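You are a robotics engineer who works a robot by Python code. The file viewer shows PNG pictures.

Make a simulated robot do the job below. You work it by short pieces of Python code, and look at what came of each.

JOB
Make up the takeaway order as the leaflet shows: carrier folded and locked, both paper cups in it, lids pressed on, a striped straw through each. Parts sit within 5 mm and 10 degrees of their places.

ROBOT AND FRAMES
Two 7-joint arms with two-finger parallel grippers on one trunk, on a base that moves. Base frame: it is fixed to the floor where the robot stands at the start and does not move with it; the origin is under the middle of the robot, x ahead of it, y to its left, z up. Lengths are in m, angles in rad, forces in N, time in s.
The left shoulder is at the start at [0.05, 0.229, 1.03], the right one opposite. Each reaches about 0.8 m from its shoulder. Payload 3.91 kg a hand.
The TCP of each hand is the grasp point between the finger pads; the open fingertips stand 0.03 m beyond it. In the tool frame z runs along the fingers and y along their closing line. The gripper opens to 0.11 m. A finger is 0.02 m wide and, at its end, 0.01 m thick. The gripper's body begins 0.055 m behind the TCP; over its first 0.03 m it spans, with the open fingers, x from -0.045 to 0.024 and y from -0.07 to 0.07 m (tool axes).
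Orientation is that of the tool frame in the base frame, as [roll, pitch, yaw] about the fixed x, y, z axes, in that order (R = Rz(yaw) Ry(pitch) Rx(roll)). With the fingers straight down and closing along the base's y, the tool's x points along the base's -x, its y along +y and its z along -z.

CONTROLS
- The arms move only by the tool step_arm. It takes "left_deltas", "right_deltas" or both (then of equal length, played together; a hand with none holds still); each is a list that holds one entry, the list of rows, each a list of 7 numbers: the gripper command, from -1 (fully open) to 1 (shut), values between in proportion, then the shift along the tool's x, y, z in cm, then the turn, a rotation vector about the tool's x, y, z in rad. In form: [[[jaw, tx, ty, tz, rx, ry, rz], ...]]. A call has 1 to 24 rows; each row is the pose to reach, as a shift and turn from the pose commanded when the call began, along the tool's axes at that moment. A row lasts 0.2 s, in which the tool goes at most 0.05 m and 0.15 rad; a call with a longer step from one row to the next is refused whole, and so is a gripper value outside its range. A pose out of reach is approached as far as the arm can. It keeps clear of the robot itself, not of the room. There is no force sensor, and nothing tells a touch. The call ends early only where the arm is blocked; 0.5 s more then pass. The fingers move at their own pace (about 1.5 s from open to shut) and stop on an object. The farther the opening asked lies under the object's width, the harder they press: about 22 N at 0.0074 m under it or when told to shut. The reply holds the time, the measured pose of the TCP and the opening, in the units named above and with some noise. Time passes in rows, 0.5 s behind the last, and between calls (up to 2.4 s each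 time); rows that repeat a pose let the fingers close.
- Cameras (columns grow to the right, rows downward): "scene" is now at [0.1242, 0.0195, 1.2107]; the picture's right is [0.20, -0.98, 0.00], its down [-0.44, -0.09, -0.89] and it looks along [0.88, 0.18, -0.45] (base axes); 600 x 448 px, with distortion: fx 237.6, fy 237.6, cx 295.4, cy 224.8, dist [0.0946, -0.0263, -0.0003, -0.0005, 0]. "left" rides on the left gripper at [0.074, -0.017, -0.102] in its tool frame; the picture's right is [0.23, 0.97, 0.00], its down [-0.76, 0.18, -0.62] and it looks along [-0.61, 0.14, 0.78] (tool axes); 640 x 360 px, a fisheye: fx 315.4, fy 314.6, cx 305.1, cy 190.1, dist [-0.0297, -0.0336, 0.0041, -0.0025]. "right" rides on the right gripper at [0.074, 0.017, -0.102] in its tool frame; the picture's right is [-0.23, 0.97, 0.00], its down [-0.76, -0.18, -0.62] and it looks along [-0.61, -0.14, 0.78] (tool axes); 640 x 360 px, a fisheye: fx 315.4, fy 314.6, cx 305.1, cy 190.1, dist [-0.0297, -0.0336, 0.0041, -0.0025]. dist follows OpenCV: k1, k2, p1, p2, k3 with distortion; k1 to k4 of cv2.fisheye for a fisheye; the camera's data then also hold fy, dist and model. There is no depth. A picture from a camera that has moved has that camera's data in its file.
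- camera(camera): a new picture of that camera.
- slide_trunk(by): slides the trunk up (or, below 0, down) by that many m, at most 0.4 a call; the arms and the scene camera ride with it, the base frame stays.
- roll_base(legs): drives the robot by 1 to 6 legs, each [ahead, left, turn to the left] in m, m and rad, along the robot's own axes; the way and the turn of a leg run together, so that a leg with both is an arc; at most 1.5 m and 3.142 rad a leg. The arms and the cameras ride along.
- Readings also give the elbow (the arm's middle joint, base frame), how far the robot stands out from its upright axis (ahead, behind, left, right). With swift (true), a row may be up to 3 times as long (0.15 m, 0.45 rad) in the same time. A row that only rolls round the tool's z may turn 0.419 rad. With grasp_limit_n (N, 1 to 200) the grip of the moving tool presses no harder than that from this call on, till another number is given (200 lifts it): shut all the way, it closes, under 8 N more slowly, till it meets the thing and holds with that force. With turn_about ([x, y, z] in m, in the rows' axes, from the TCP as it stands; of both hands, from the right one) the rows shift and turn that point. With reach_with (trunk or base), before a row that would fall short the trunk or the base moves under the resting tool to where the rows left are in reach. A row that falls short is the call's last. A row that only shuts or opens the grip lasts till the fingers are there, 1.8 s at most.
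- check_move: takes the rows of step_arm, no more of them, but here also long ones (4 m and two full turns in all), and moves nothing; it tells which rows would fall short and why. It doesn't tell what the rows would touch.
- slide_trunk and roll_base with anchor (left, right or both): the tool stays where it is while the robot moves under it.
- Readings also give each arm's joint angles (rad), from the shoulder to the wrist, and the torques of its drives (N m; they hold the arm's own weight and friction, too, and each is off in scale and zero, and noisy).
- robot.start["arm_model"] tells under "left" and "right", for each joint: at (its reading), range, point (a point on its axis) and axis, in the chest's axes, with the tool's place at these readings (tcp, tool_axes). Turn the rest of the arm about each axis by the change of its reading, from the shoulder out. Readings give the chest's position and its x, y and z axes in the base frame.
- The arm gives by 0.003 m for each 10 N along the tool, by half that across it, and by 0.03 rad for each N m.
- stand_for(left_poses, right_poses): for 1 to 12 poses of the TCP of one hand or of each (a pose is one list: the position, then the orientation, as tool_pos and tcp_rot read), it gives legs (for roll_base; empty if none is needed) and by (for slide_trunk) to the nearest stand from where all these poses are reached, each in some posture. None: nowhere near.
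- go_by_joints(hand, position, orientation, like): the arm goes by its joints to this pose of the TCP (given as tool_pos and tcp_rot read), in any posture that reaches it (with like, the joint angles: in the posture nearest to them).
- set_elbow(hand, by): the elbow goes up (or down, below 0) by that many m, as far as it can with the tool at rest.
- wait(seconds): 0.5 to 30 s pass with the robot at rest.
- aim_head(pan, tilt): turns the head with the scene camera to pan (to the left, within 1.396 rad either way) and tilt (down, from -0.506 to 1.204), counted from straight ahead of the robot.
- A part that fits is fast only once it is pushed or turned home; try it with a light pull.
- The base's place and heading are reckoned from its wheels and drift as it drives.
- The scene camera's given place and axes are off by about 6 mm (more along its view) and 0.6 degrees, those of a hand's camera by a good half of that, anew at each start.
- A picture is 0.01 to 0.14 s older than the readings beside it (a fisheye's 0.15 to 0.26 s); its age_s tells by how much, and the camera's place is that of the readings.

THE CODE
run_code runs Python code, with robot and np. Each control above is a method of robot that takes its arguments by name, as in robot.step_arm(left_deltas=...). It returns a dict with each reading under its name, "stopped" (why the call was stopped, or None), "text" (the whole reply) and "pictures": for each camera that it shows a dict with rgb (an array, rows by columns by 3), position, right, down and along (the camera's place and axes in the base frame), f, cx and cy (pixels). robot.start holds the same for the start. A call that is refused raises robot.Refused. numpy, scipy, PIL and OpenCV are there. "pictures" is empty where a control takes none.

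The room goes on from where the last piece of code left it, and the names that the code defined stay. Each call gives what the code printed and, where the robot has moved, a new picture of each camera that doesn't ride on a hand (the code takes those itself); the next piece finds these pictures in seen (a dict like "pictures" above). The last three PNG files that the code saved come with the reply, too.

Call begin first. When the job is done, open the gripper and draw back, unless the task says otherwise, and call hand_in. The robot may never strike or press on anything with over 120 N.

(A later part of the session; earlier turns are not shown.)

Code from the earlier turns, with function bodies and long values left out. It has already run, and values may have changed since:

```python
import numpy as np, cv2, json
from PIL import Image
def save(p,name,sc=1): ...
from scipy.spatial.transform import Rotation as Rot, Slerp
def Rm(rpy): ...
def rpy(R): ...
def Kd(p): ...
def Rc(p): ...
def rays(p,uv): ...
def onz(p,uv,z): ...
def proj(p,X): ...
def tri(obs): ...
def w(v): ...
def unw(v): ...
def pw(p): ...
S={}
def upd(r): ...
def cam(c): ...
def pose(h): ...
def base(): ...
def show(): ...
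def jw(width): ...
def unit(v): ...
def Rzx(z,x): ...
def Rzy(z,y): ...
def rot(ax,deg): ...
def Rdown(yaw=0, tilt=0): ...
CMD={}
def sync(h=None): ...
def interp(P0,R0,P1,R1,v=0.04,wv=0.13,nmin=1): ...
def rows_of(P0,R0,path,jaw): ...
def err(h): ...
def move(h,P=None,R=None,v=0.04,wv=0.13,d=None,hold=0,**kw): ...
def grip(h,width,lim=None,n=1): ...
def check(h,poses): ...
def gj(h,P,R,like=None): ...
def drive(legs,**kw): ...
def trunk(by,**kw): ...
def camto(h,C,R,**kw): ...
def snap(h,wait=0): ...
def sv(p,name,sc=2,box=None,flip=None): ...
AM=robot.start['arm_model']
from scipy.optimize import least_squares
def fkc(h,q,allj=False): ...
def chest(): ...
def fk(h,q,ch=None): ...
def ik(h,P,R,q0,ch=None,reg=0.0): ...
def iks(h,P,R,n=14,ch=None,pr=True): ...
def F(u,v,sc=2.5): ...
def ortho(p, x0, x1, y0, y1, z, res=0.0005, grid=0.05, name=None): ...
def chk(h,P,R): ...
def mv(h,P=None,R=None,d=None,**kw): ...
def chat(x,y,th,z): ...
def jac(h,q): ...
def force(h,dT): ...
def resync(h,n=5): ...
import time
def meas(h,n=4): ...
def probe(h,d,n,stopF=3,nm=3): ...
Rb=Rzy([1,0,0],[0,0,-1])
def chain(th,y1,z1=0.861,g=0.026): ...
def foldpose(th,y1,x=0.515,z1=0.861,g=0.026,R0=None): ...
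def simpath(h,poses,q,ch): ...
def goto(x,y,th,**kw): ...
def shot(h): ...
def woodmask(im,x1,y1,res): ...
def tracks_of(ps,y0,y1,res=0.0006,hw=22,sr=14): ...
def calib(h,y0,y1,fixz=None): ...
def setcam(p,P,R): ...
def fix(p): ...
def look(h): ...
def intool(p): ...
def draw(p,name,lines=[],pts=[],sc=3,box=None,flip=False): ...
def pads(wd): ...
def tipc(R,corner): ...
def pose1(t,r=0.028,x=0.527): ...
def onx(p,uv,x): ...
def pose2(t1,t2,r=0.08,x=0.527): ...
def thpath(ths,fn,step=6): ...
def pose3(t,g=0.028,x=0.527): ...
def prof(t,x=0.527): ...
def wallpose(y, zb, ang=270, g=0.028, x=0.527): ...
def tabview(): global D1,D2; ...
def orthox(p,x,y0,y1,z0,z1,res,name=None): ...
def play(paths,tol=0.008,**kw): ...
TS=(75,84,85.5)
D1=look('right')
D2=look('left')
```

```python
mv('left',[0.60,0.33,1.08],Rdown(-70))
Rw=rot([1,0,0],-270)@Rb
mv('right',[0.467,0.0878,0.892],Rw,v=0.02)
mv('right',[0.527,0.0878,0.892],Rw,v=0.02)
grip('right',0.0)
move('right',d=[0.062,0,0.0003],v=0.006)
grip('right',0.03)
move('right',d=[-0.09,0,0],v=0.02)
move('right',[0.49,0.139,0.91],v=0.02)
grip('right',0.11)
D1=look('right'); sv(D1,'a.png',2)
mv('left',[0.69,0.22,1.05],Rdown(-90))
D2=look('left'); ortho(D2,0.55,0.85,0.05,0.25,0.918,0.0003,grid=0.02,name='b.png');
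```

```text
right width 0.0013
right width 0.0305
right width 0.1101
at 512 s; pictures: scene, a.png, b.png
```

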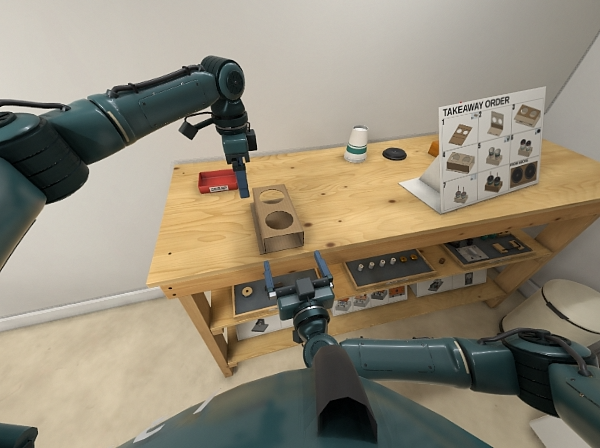

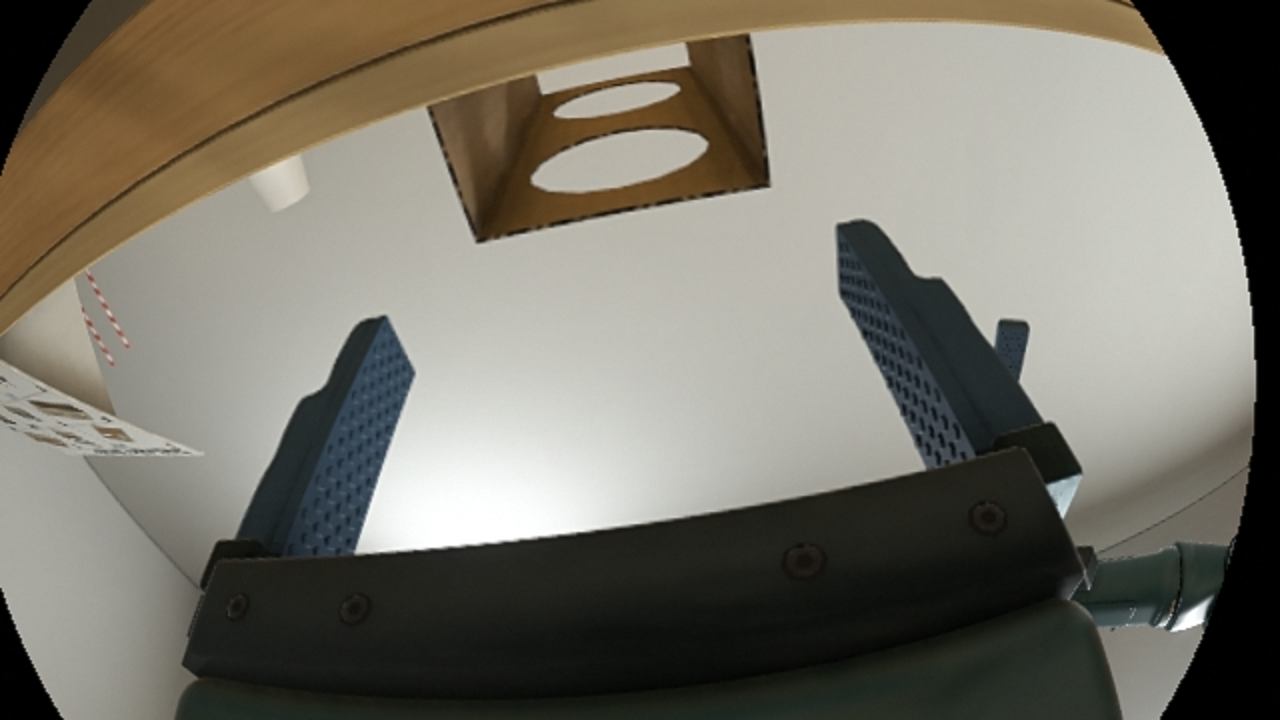

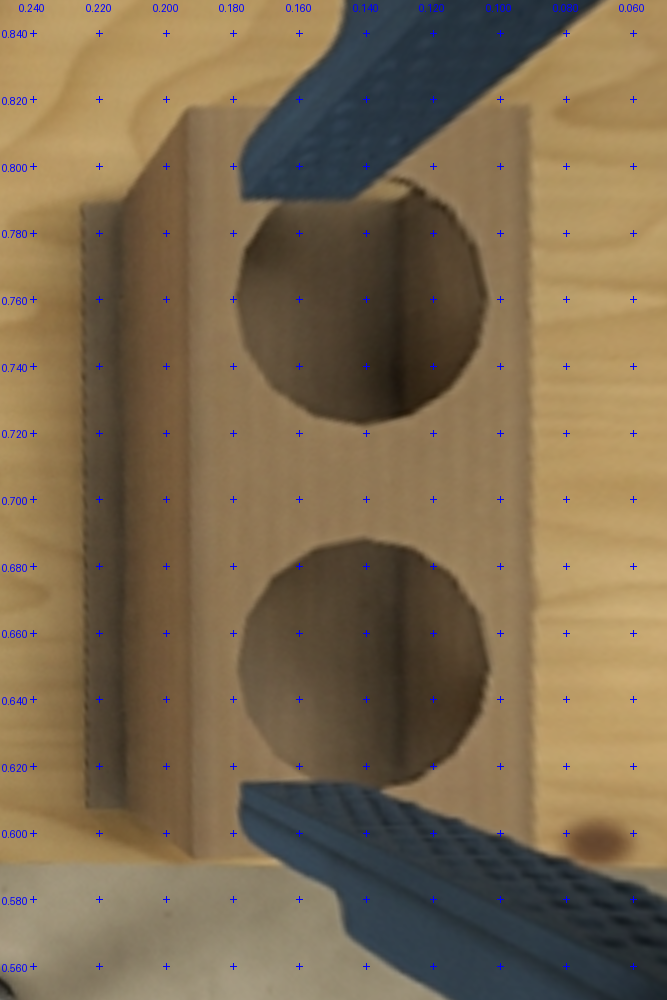

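```python
def rf(p):
    b=base(); c,s=np.cos(b[2]),np.sin(b[2]); return np.array([b[0]+c*p[0]-s*p[1],b[1]+s*p[0]+c*p[1],p[2]])
def hd(): return np.degrees(base()[2])
mv('right',[0.46,0.0,0.95],v=0.03)
P=rf([0.33,-0.33,1.08]); R=Rdown(hd(),10)
o=iks('right',P,R,n=10)
```

```text
[ 0.01  1.95  0.12  2.32  1.82 -1.28  0.77] margin 0.19 elbow [-0.05 -0.26  1.31]
[ 1.79  1.49 -1.49  2.32 -1.48  1.66 -2.31] margin 0.19 elbow [-0.04 -0.29  1.2 ]
at 514 s; pictures: scene
```

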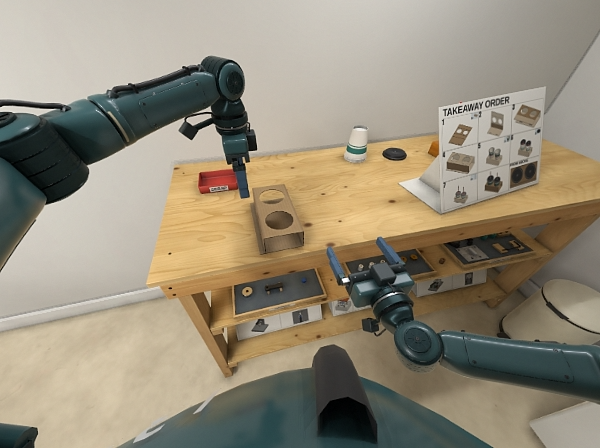

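```python
def rodr(a,t):
    c,s=np.cos(t),np.sin(t); x,y,z=a; C=1-c
    return np.array([[c+x*x*C,x*y*C-z*s,x*z*C+y*s],[y*x*C+z*s,c+y*y*C,y*z*C-x*s],[z*x*C-y*s,z*y*C+x*s,c+z*z*C]])
AMn={h:dict(ax=[unit(a) for a in AM[h]['axis']],pt=np.array(AM[h]['point']),at=np.array(AM[h]['at']),tcp=np.array(AM[h]['tcp']),Rt=Rot.from_matrix(np.array(AM[h]['tool_axes']).T).as_matrix(),rg=np.array(AM[h]['range'])) for h in AM}
def fkj(h,q):
    m=AMn[h]; R=np.eye(3); t=np.zeros(3); ax=np.zeros((7,3)); pt=np.zeros((7,3))
    for i in range(7):
        p=m['pt'][i]; pt[i]=R@p+t; ax[i]=R@m['ax'][i]; Ri=rodr(m['ax'][i],q[i]-m['at'][i]); t=R@(p-Ri@p)+t; R=R@Ri
    P=R@m['tcp']+t
    return P,R@m['Rt'],np.vstack([np.cross(ax,P-pt).T,ax.T])
def ik(h,P,R,q0,ch=None,reg=0.0):
    c,Rch=ch or chest(); Pc=Rch.T@(np.array(P)-c); Rr=Rch.T@R
    rg=AMn[h]['rg']; mid=rg.mean(1); half=(rg[:,1]-rg[:,0])/2; q0=np.array(q0,float); W_=np.array([10,10,10,2,2,2.])[:,None]
    def f(q):
        p,r,J=fkj(h,q)
        return np.r_[(p-Pc)*10,cv2.Rodrigues(r@Rr.T)[0].ravel()*2,0.03*((q-mid)/half)**4,reg*(q-q0)]
    def jf(q):
        return np.vstack([W_*fkj(h,q)[2],np.diag(0.12*((q-mid)/half)**3/half),reg*np.eye(7)])
    s=least_squares(f,np.clip(q0,rg[:,0]+.03,rg[:,1]-.03),jac=jf,bounds=(rg[:,0]+.02,rg[:,1]-.02),max_nfev=150)
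    e=f(s.x); return s.x,np.linalg.norm(e[:6]),np.min(np.minimum(s.x-rg[:,0],rg[:,1]-s.x))
def near(h,P,R,q0,ch=None):
    q,e,m=ik(h,P,R,q0,ch,reg=0.02); print('like',np.round(q,2),'err %.3f margin %.2f'%(e,m),'elbow',np.round(fk(h,q,ch)[2][3],2)); return q
P=rf([0.38,-0.40,1.08]); R=Rdown(hd(),10)
q=near('right',P,R,[1.67,0.9,-1.65,1.8,1.58,-1.4,0.46])
gj('right',P,R,like=q)
ch=chat(0.26,-0.22,-0.35,1.15)
def Rside(yaw,pitch): return Rzx([np.cos(np.radians(yaw))*np.cos(np.radians(pitch)),np.sin(np.radians(yaw))*np.cos(np.radians(pitch)),-np.sin(np.radians(pitch))],[0,0,1])
t0=time.time()
iks('left',[1.025,-0.262,0.945],Rside(-25,15),ch=ch,n=30); print()
iks('left',[0.80,-0.10,1.05],Rside(-25,15),ch=ch,n=30); print(time.time()-t0); show()
```

```text
like [ 1.78  1.5  -1.53  2.04  1.61 -1.64  0.54] err 0.000 margin 0.37 elbow [-0.04 -0.29  1.2 ]
[ 1.18  0.61 -1.41  1.21 -0.05 -0.51 -1.69] margin 1.01 elbow [0.67 0.04 1.05]
[ 0.71 -0.18  0.31  1.21  0.19 -0.63  2.6 ] margin 0.22 elbow [ 0.57 -0.14  0.93]
[ 1.72 -0.38  2.46  1.21 -0.07 -0.72  0.79] margin 0.02 elbow [ 0.62 -0.22  1.18]

[ 0.82  1.5  -1.02  2.42  0.09 -0.83 -1.68] margin 0.10 elbow [0.52 0.26 1.13]
[ 0.26 -0.12  0.43  2.42  0.39 -1.44  2.73] margin 0.09 elbow [ 0.47 -0.08  0.86]
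[-0.45  1.9   0.11  2.42 -0.13 -0.83 -1.19] margin 0.09 elbow [0.54 0.23 1.23]
[ 0.08  0.44  0.21  2.42 -2.69  1.18  0.15] margin 0.09 elbow [0.47 0.09 0.87]
[ 2.3  -0.38  2.55  2.42 -0.38 -1.47  0.67] margin 0.02 elbow [ 0.56 -0.2   1.33]
[ 2.3  -0.38  2.55  2.42  2.77  1.47 -2.47] margin 0.02 elbow [ 0.56 -0.2   1.33]
3.1075246334075928
left [0.6894 0.2202 1.049 ] z [ 0.0026 -0.005  -1.    ] y [ 1.     -0.0028  0.0026] w 0.0994 elb [0.4972 0.4507 1.2077] q [ 1.62  0.43 -1.49  1.02  1.56 -1.68 -0.63]
right [ 0.2838 -0.2573  1.0785] z [ 0.1616 -0.0565 -0.9852] y [0.3383 0.941  0.0016] w 0.1101 elb [-0.0391 -0.29    1.2016] q [ 1.67  1.5  -1.42  2.05  1.6  -1.64  0.55]
base [ 0.0631  0.2473 -0.347 ] chest [0.0605 0.2473 1.1939] t 517.8 out [0.664, 0.295, 0.404, 0.598]
at 518 s; pictures: scene
```

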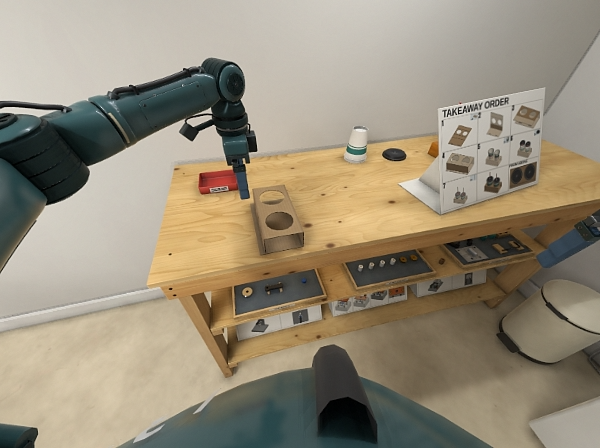

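```python
grip('left',0.11)
P=np.array([0.69,0.27,1.08]); R=Rside(-25,15)
q=near('left',P,R,[1.1,0.9,-1.3,1.8,-0.05,-0.6,-1.69])
gj('left',P,R,like=q)
drive([[0.34,-0.37,0]]) if False else goto(0.255,-0.22,-0.35)
upd(robot.aim_head(pan=0.3,tilt=0.6))
resync('left',1); show()
E1=look('left'); sv(E1,'a.png',2)
```

```text
left width 0.1102
like [ 1.18  1.04 -1.32  2.02  0.13 -0.9  -1.79] err 0.000 margin 0.49 elbow [0.43 0.63 1.13]
base [ 0.2537 -0.2185 -0.359 ]
left [ 0.8831 -0.1962  1.0806] z [ 0.8741 -0.4105 -0.2598] y [-0.4257 -0.9049 -0.0025] w 0.1102 elb [0.6212 0.1717 1.1297] q [ 1.18  1.04 -1.32  2.03  0.13 -0.91 -1.79]
right [ 0.4741 -0.7213  1.0796] z [ 0.1639 -0.0588 -0.9847] y [0.3458 0.9383 0.0016] w 0.1101 elb [ 0.152  -0.7502  1.1983] q [ 1.69  1.5  -1.44  2.05  1.6  -1.64  0.55]
base [ 0.2537 -0.2188 -0.359 ] chest [ 0.2531 -0.2146  1.1905] t 526.4 out [0.62, 0.295, 0.553, 0.598]
at 527 s; pictures: scene, a.png
```

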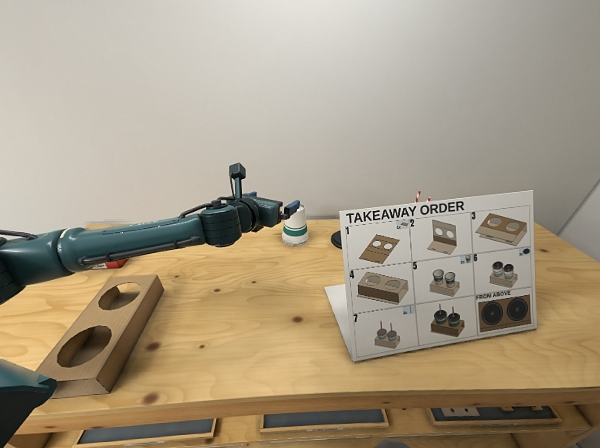

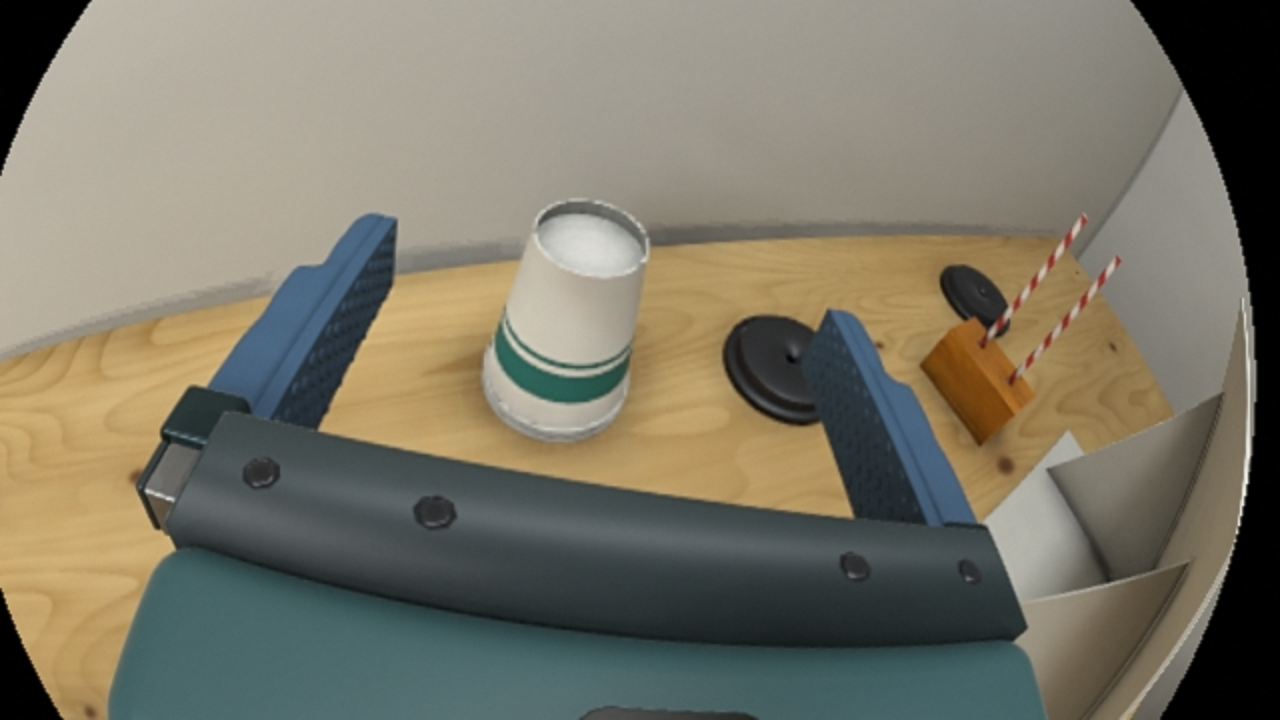

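```python
mv('left',[0.92,-0.21,0.95],Rside(-25,12))
E2=look('left'); sv(E2,'a.png',5,box=(190,30,430,260)); sv(E1,'b.png',7,box=(220,85,350,235)); show()
```

```text
left [ 0.9193 -0.2098  0.9495] z [ 0.8849 -0.4156 -0.2102] y [-0.4257 -0.9049 -0.0033] w 0.1102 elb [0.6201 0.1288 1.0608] q [ 0.9   0.86 -1.31  1.68 -0.37 -0.71 -1.5 ]
right [ 0.4739 -0.7212  1.0796] z [ 0.1639 -0.0588 -0.9847] y [0.3458 0.9383 0.0016] w 0.1101 elb [ 0.152  -0.7502  1.1983] q [ 1.69  1.5  -1.44  2.05  1.6  -1.64  0.55]
base [ 0.2537 -0.2188 -0.359 ] chest [ 0.2531 -0.2146  1.1905] t 528.6 out [0.659, 0.295, 0.52, 0.598]
at 529 s; pictures: scene, a.png, b.png
```

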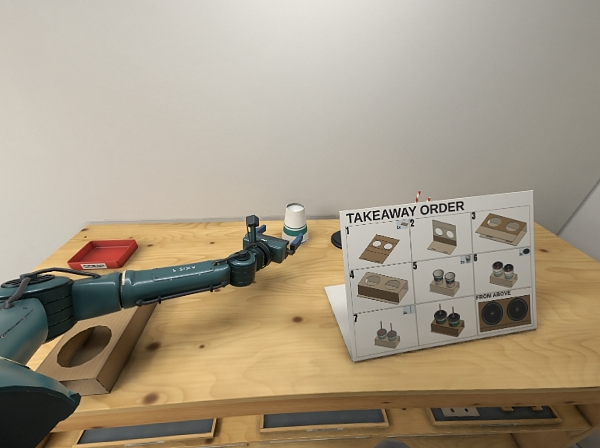

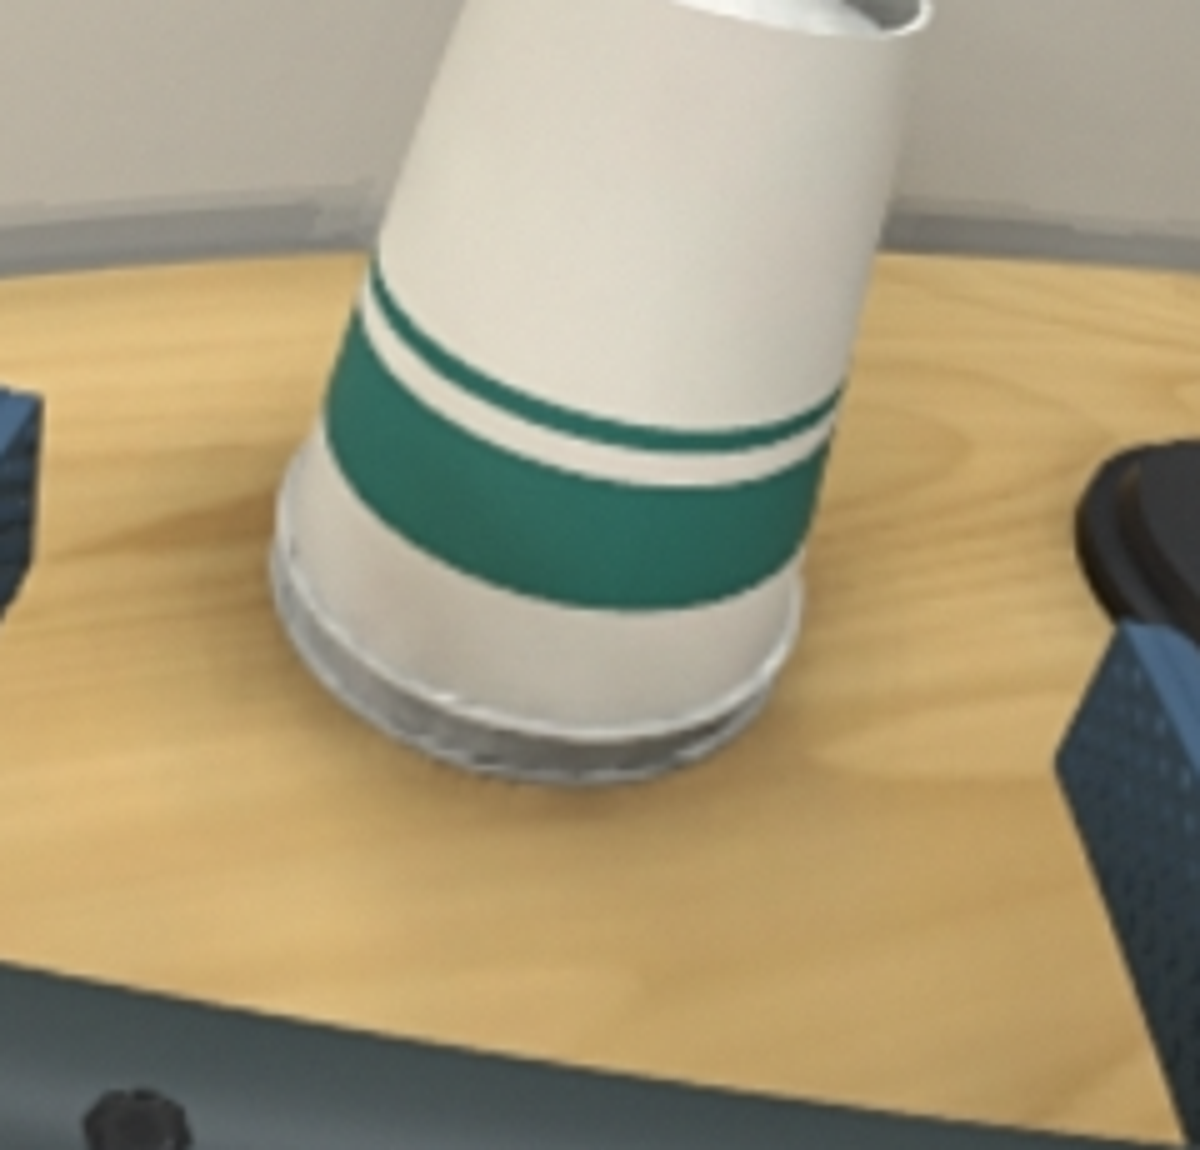

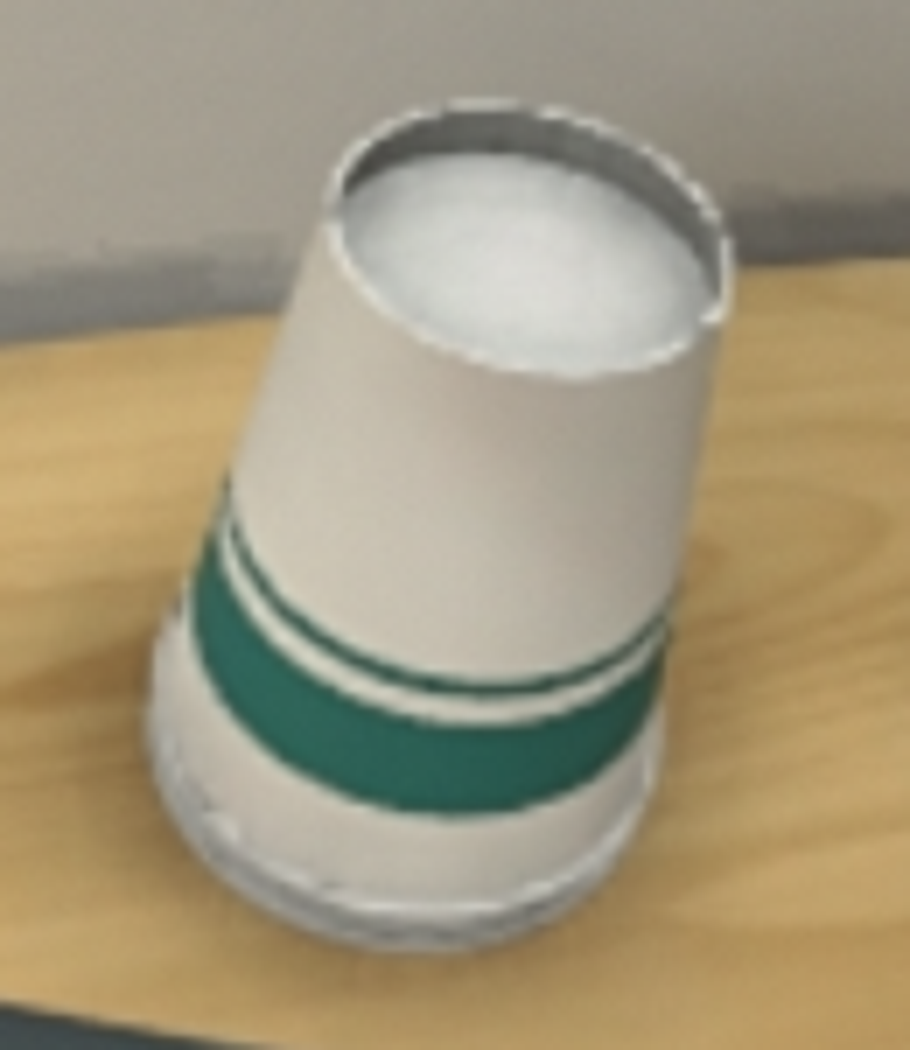

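```python
def U(pts,sc,box=(0,0)): return (np.array(pts,float)+.5)/sc-.5+np.array(box[:2])
def circ(c,r,n=48,ax=None):
    t=np.linspace(0,2*np.pi,n+1); e1,e2=(np.array([1.,0,0]),np.array([0,1.,0])) if ax is None else (Rzx(ax,[1,0.1,0.2])[:,0],Rzx(ax,[1,0.1,0.2])[:,1])
    return np.array(c)+r*(np.cos(t)[:,None]*e1+np.sin(t)[:,None]*e2)
def fitc(p,uv,z,r=None):
    X=onz(p,uv,z)[:,:2]; c0=X.mean(0)
    if r is None:
        s=least_squares(lambda a:np.linalg.norm(X-a[:2],axis=1)-a[2],np.r_[c0,0.04]); return s.x,np.abs(s.fun).max()
    s=least_squares(lambda a:np.linalg.norm(X-a,axis=1)-r,c0); return s.x,np.abs(s.fun).max()
low2=U([(271,570),(285,620),(330,680),(400,735),(480,773),(580,783),(660,775),(730,740),(775,690)],5,(190,30))
up2=U([(277,515),(295,580),(340,640),(420,695),(500,728),(590,743),(680,733),(750,695),(795,630)],5,(190,30))
low1=U([(147,725),(165,800),(220,875),(300,925),(400,950),(500,940),(590,895),(645,830)],7,(220,85))
top1=U([(329,210),(345,160),(400,118),(490,99),(590,115),(680,170),(728,240),(722,320),(660,363),(575,379),(480,366),(400,325),(345,265)],7,(220,85))
print(fitc(E2,low2,0.861),fitc(E1,low1,0.861))
for z in (0.868,0.87,0.872): print(z,fitc(E2,up2,z))
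for z in (0.975,0.98,0.985,0.99): print(z,fitc(E1,top1,z))
```

```text
(array([ 1.0249, -0.2665,  0.0459]), np.float64(0.0007747585174894892)) (array([ 1.0245, -0.2671,  0.0467]), np.float64(0.00047339268879607876))
0.868 (array([ 1.0278, -0.2681,  0.0461]), np.float64(0.0005007483411214667))
0.87 (array([ 1.0258, -0.2668,  0.0456]), np.float64(0.0004950862135411141))
0.872 (array([ 1.0238, -0.2656,  0.0451]), np.float64(0.0004894240863459881))
0.975 (array([ 1.0304, -0.2699,  0.0301]), np.float64(0.0008553153845454221))
0.98 (array([ 1.0252, -0.2668,  0.0294]), np.float64(0.0008343493549425457))
0.985 (array([ 1.02  , -0.2638,  0.0286]), np.float64(0.0008133833251080871))
0.99 (array([ 1.0148, -0.2607,  0.0279]), np.float64(0.0007924172954108487))
at 529 s; pictures: none, as the robot has not moved
```

```python
CUP=np.array([1.025,-0.2667])
Rc1=Rside(-25,10)
mv('left',[CUP[0]-0.07*0.906,CUP[1]+0.07*0.423,0.953],Rc1,v=0.02)
mv('left',[CUP[0],CUP[1],0.948],Rc1,v=0.015)
grip('left',0.08)
grip('left',0.0,lim=6)
move('left',d=[0,0,0.015],v=0.004)
E3=look('left'); sv(E3,'a.png',2); show()
sv(cam('scene'),'b.png',7,box=(220,170,360,280))
```

```text
left width 0.0797
left width 0.0688
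left [ 1.0237 -0.2679  0.9627] z [ 0.8916 -0.4178 -0.1749] y [-0.4247 -0.9053 -0.0022] w 0.0687 elb [0.6568 0.0278 1.0587] q [ 1.06  0.54 -1.29  1.1  -0.39 -0.45 -1.5 ]
right [ 0.4741 -0.7213  1.0796] z [ 0.1639 -0.0588 -0.9847] y [0.3458 0.9383 0.0016] w 0.1101 elb [ 0.152  -0.7502  1.1983] q [ 1.69  1.5  -1.44  2.05  1.6  -1.64  0.55]
base [ 0.2537 -0.2188 -0.359 ] chest [ 0.2532 -0.2146  1.1905] t 535.3 out [0.775, 0.295, 0.439, 0.598]
at 535 s; pictures: scene, a.png, b.png
```

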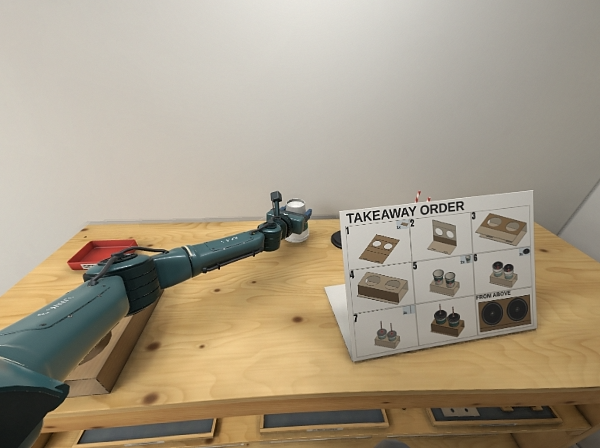

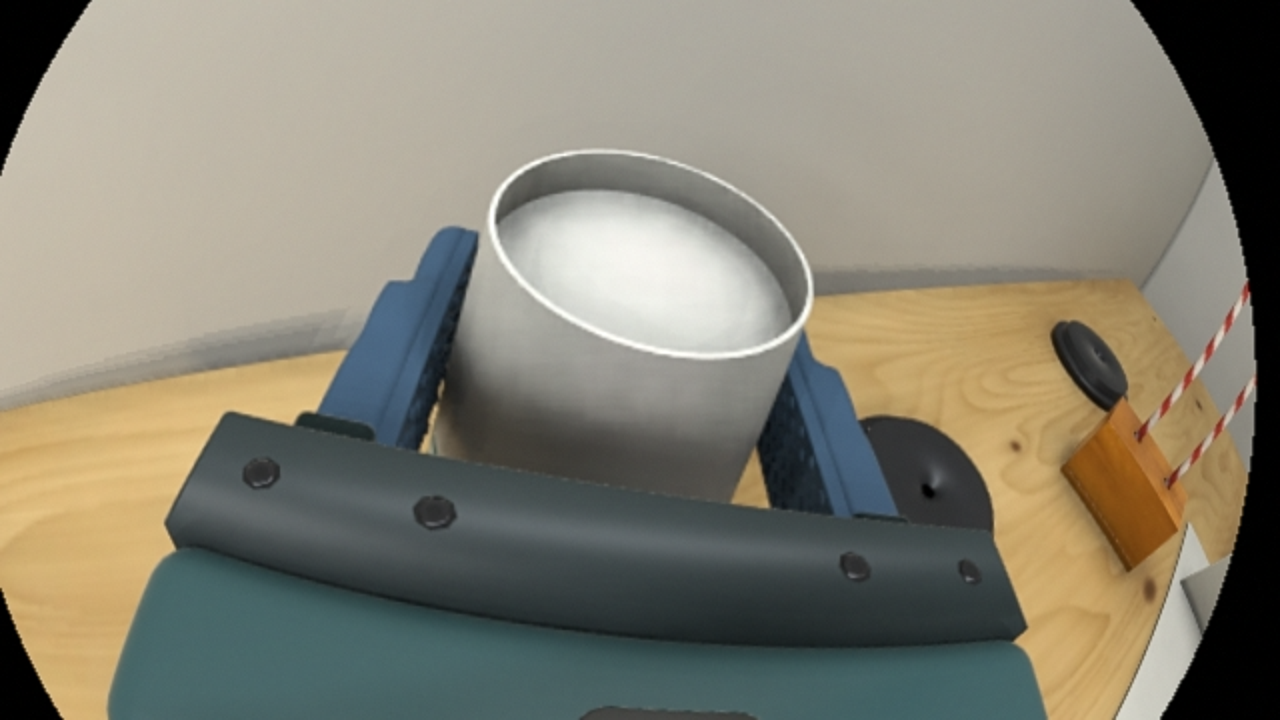

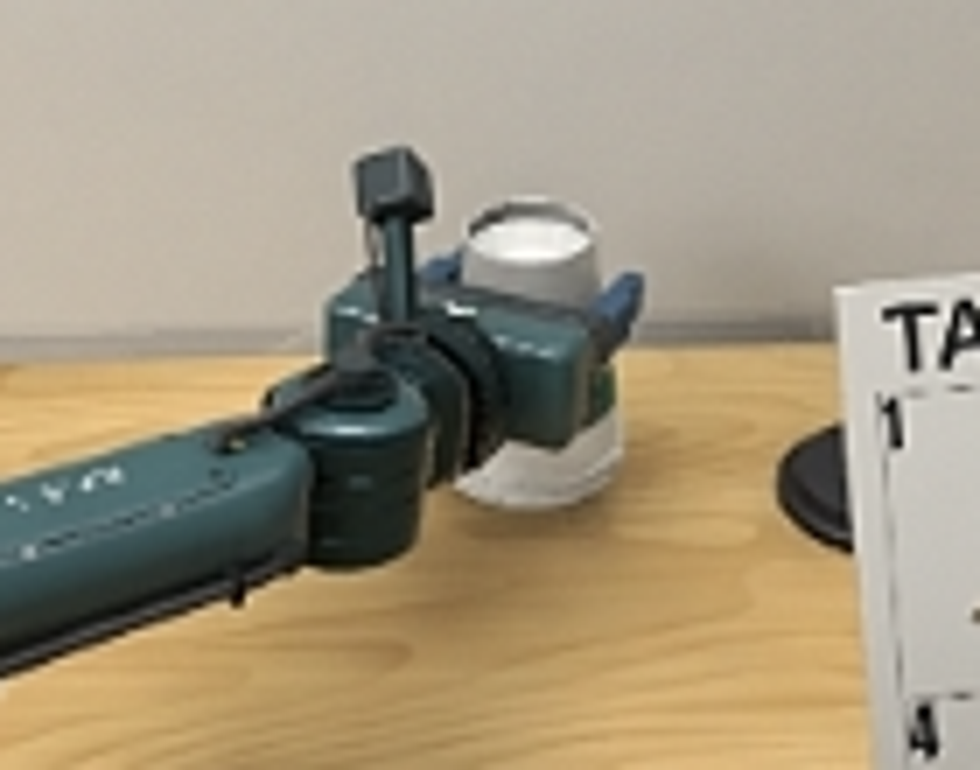

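```python
s0=cam('scene')
move('left',d=[0,0,0.015],v=0.004)
upd(robot.wait(seconds=2))
s1=cam('scene')
def rims(z0): return [circ([*CUP,z0],0.0455),circ([*CUP,z0+0.01],0.0455)]
a=draw(s0,None,[circ([*CUP,0.861],0.0455)],sc=10,box=(265,190,325,260)); b=draw(s1,None,[circ([*CUP,0.861],0.0455)],sc=10,box=(265,190,325,260))
Image.fromarray(np.hstack([np.array(a),np.array(b)])).save('a.png')
```

```text
at 539 s; pictures: scene, a.png
```

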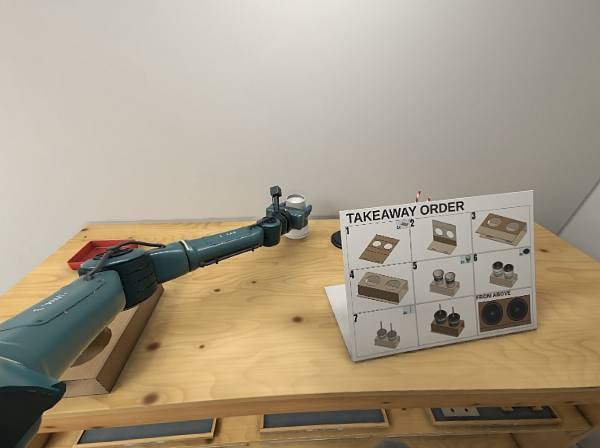

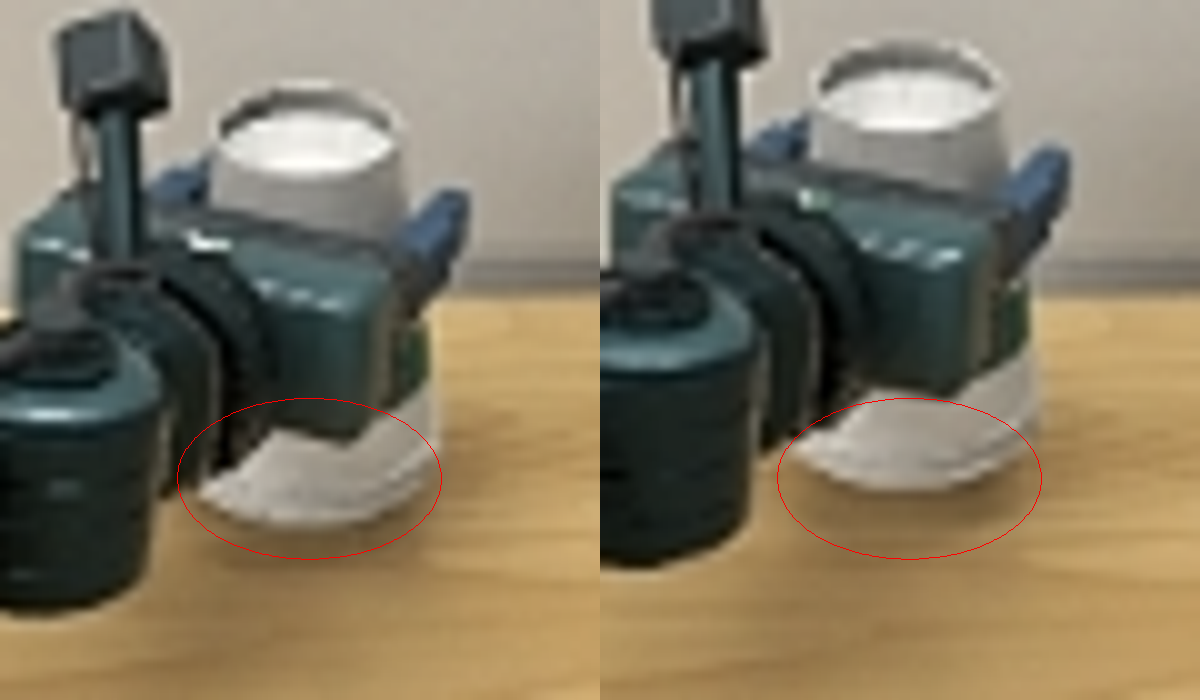

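```python
a_t=-Rc1.T@np.array([0,0,1.])
def Rup(yaw): return rot([0,0,1],yaw+25)@rot([0.9063,-0.4226,0],180)@Rc1
print(Rup(-25)@a_t)
mv('left',[0.92,-0.19,0.99],Rc1,v=0.015)
mv('left',[0.87,-0.14,1.05],Rc1,v=0.015)
P=CMD['left'][0]
pa=[(P,rot([0.9063,-0.4226,0],t)@Rc1) for t in np.arange(7.5,181,7.5)]
print(check('left',pa)); pb=[(P,rot([0.9063,-0.4226,0],-t)@Rc1) for t in np.arange(7.5,181,7.5)]; print(check('left',pb)); show()
ch=chat(0.23,0.12,0,1.22)
iks('left',[0.66,-0.07,1.04],Rup(-55),ch=ch,n=30);print()
for P in ([0.66,-0.07,1.15],[0.66,-0.07,1.27],[0.76,0.14,1.07],[0.76,0.14,0.995]): near('right',P,Rdown(0),[1.67,0.9,-1.65,1.5,1.58,-1.4,0.46],ch)
```

```text
[0. 0. 1.]
left hand would fall short: row 18, 19, 20, 21, 22, 23, 24 (row 18: joint 3, 7 at its end (1 is at the shoulder); short by 0.001 m and 0.087 rad; another posture of the arm reaches the last pose; with reach_with the robot looks for a place from which the rows are in reach)
every row is in reach
left [ 0.8688 -0.1391  1.0492] z [ 0.8914 -0.4177 -0.1759] y [-0.4247 -0.9053 -0.0024] w 0.0684 elb [0.5788 0.2116 1.1284] q [ 0.99  1.22 -1.29  2.09 -0.18 -0.77 -1.56]
right [ 0.4739 -0.7212  1.0796] z [ 0.1639 -0.0588 -0.9847] y [0.3458 0.9383 0.0016] w 0.1101 elb [ 0.152  -0.7502  1.1983] q [ 1.69  1.5  -1.43  2.04  1.61 -1.64  0.54]
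base [ 0.2537 -0.2188 -0.359 ] chest [ 0.2531 -0.2145  1.19  ] t 542.6 out [0.585, 0.295, 0.58, 0.598]
[ 0.63  0.13 -1.27  1.68 -0.98 -0.36  1.57] margin 0.53 elbow [0.47 0.37 0.97]

like [ 2.    0.8  -1.73  1.84  1.9  -1.64  1.03] err 0.000 margin 0.37 elbow [ 0.49 -0.32  1.31]
like [ 2.27  0.69 -1.76  1.61  2.12 -1.81  0.93] err 0.001 margin 0.20 elbow [ 0.47 -0.29  1.38]
like [ 1.72  0.06 -1.68  1.09  1.75 -1.55  1.03] err 0.001 margin 0.46 elbow [ 0.59 -0.11  1.26]
like [ 1.57  0.06 -1.69  1.09  1.62 -1.46  1.04] err 0.000 margin 0.46 elbow [ 0.59 -0.11  1.22]
at 543 s; pictures: scene
```

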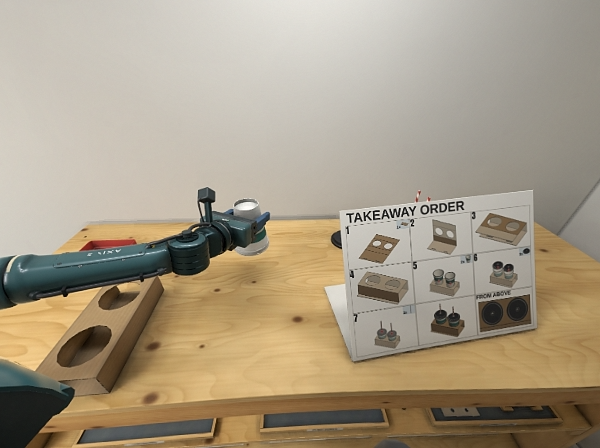

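```python
play({'left':pb})
mv('left',[0.85,-0.14,1.09],v=0.02)
show()
sv(cam('scene'),'a.png',5,box=(140,130,360,300))
E3=look('left'); sv(E3,'b.png',2,flip=True)
```

```text
left [ 0.8487 -0.14    1.0897] z [ 0.8919 -0.4153  0.1788] y [ 0.4225  0.9064 -0.0021] w 0.0684 elb [0.4826 0.135  0.9412] q [ 0.09  0.63 -0.16  2.13 -0.32 -0.46  0.92]
right [ 0.4741 -0.7213  1.0795] z [ 0.1639 -0.0588 -0.9847] y [0.3458 0.9383 0.0016] w 0.1101 elb [ 0.152  -0.7502  1.1983] q [ 1.69  1.5  -1.44  2.05  1.6  -1.64  0.55]
base [ 0.2537 -0.2188 -0.359 ] chest [ 0.2532 -0.2146  1.1907] t 549.0 out [0.566, 0.295, 0.48, 0.598]
at 550 s; pictures: scene, a.png, b.png
```

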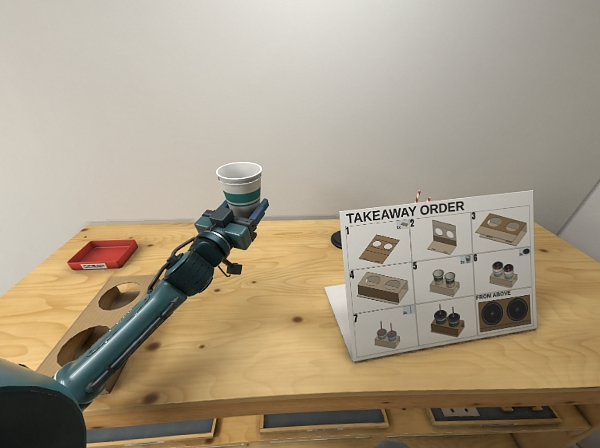

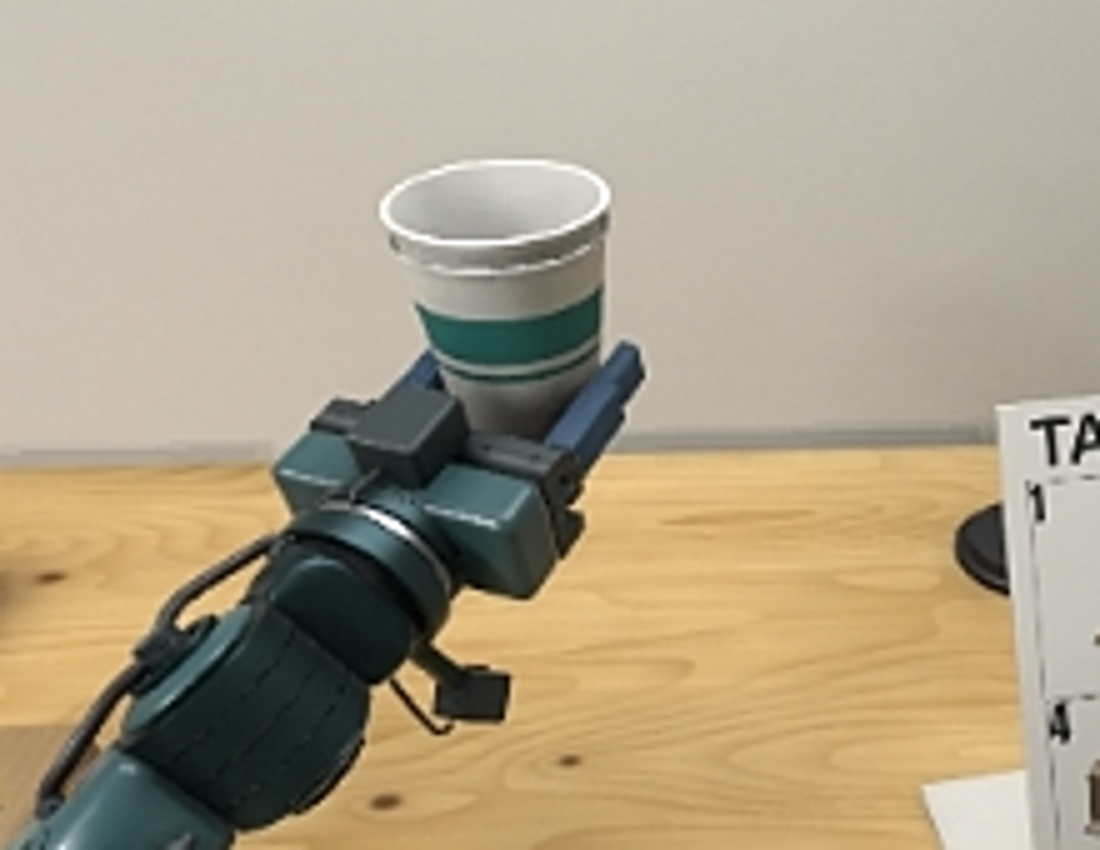

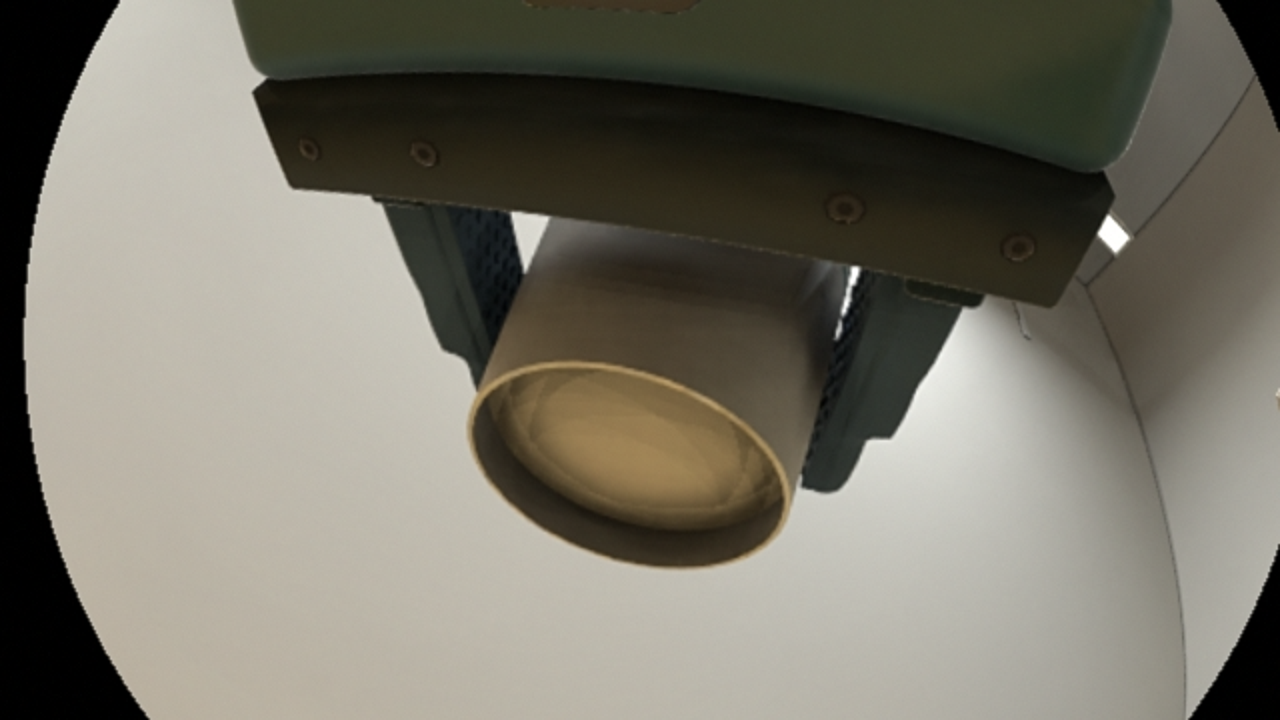

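```python
trunk(0.04)
goto(0.215,0.12,0.0)
upd(robot.aim_head(pan=0.0,tilt=0.6))
show()
print(chk('left',[0.66,-0.06,1.06],Rup(-55)))
```

```text
base [ 0.2196  0.12   -0.005 ]
left [0.7472 0.3954 1.1292] z [ 0.9808 -0.0824  0.1769] y [ 0.0841  0.9965 -0.0019] w 0.0683 elb [0.3067 0.5279 0.9814] q [ 0.09  0.63 -0.16  2.13 -0.32 -0.46  0.92]
right [ 0.5948 -0.2791  1.1203] z [ 0.1741  0.0023 -0.9847] y [0.001  1.     0.0026] w 0.1101 elb [ 0.3056 -0.4149  1.2397] q [ 1.71  1.5  -1.46  2.04  1.61 -1.64  0.54]
base [ 0.2196  0.12   -0.005 ] chest [0.2148 0.1188 1.2311] t 556.3 out [0.566, 0.295, 0.48, 0.598]
every row is in reach
at 556 s; pictures: scene
```

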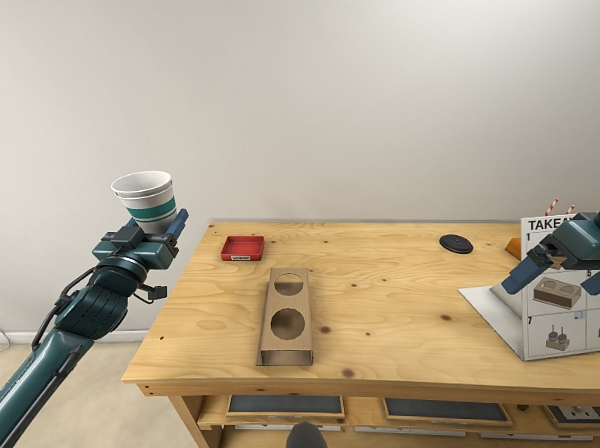

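```python
mv('right',[0.64,-0.1,1.12],Rdown(0))
mv('right',[0.66,0.135,1.04],Rdown(0))
H1=look('right'); ortho(H1,0.55,0.85,0.03,0.25,0.918,0.0003,grid=0.02,name='a.png')
mv('right',[0.745,0.135,1.02],Rdown(0))
H2=look('right'); ortho(H2,0.55,0.85,0.03,0.25,0.918,0.0003,grid=0.02,name='b.png'); show()
```

```text
left [0.7472 0.3954 1.1292] z [ 0.9806 -0.0844  0.1769] y [ 0.0861  0.9963 -0.0018] w 0.0682 elb [0.3124 0.5322 0.9805] q [ 0.1   0.64 -0.16  2.13 -0.31 -0.48  0.92]
right [0.7463 0.1324 1.0198] z [ 0.      0.0026 -1.    ] y [0.0044 1.     0.0026] w 0.1101 elb [ 0.574  -0.1139  1.2179] q [ 1.54  0.07 -1.58  1.1   1.55 -1.54  1.03]
base [ 0.2196  0.12   -0.005 ] chest [0.215  0.1209 1.227 ] t 562.4 out [0.578, 0.295, 0.483, 0.295]
at 562 s; pictures: scene, a.png, b.png
```

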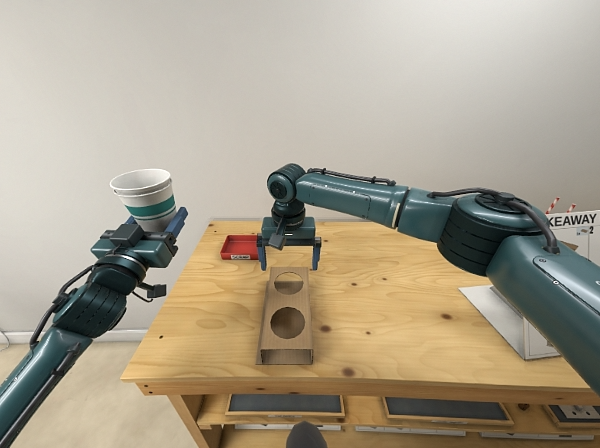

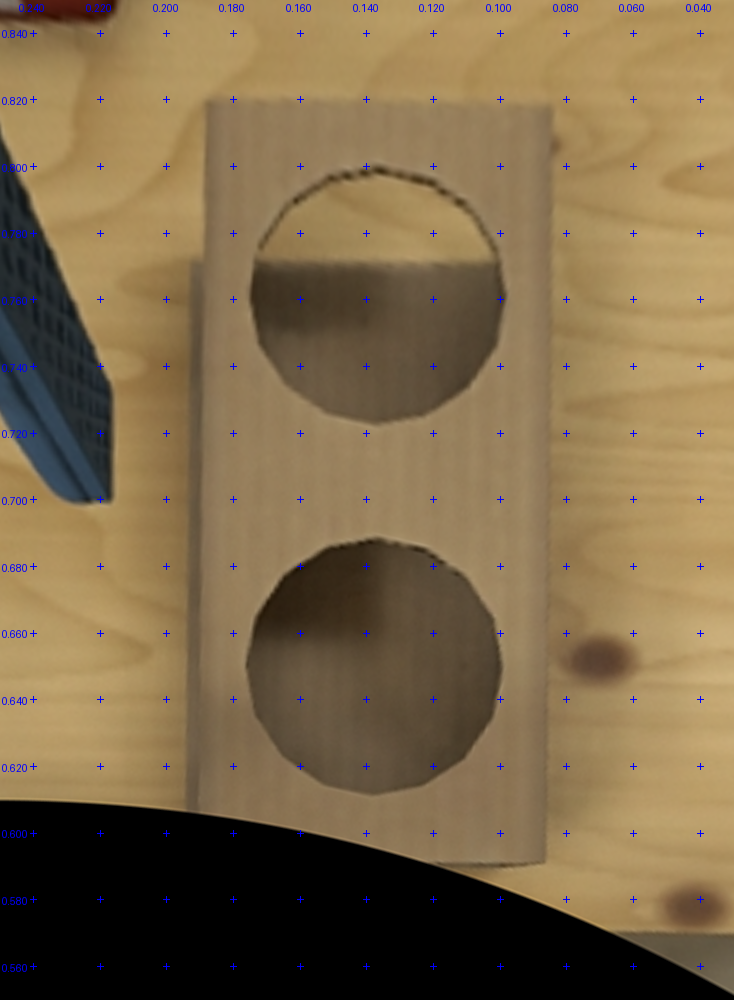

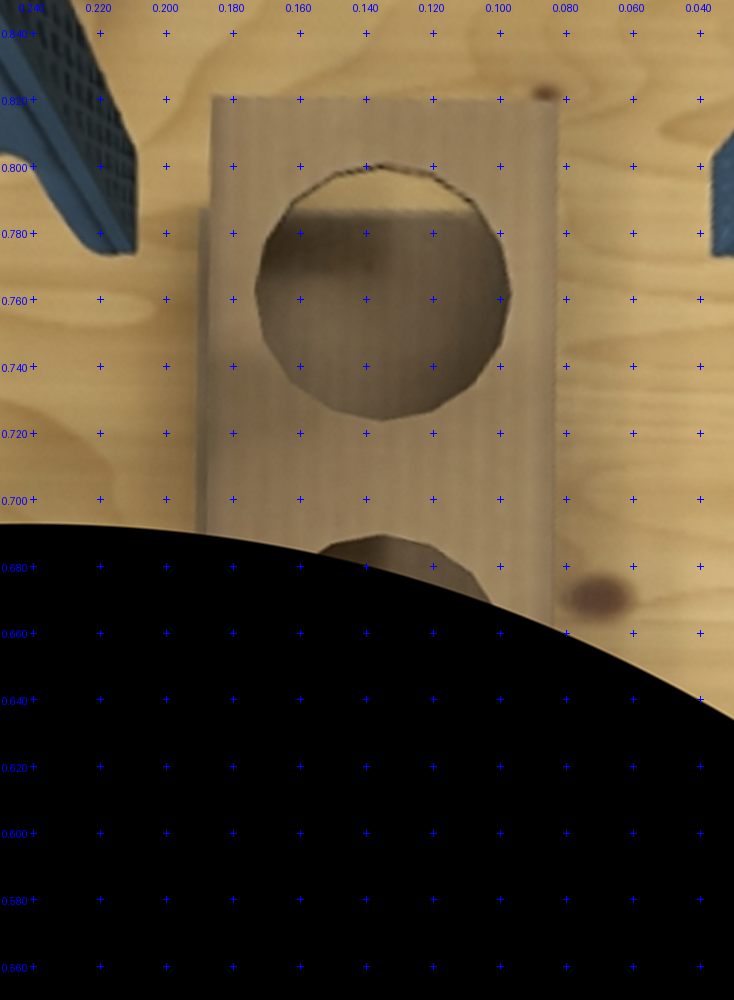

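```python
HOLE={'near':np.array([0.650,0.1375]),'far':np.array([0.762,0.1358])}
def rs(h):
    p=look(h); CMD[h]=(p['P'],p['R']); return p
rs('right'); rs('left')
mv('right',[0.67,-0.05,1.12],Rdown(0)); mv('right',[0.67,-0.06,1.225],Rdown(0))
mv('left',[0.70,0.15,1.09],Rup(-35),v=0.03); print(w(S['left_elbow']))
mv('left',[0.67,-0.06,1.05],Rup(-55),v=0.03)
show()
G1=look('right'); 
c0=pose('left')[0]+[0,0,0.088]
draw(G1,'a.png',[circ(c0,0.0455),circ(c0-[0,0,0.01],0.0455)],sc=4,box=(170,0,470,240))
```

```text
[0.3569 0.4635 0.9548]
left [ 0.6713 -0.0617  1.0509] z [ 0.5626 -0.8071  0.1788] y [0.8203 0.5719 0.0005] w 0.0681 elb [0.4081 0.3413 0.9519] q [ 0.45  0.04 -0.98  1.64 -0.31 -0.13  0.69]
right [ 0.6695 -0.0595  1.2257] z [-0.001  -0.0046 -1.    ] y [-0.0056  1.     -0.0046] w 0.1101 elb [ 0.4942 -0.2888  1.3293] q [ 1.99  0.67 -1.54  1.61  1.92 -1.84  0.98]
base [ 0.2196  0.12   -0.005 ] chest [0.2145 0.1199 1.2275] t 571.1 out [0.512, 0.295, 0.295, 0.469]
at 572 s; pictures: scene, a.png
```

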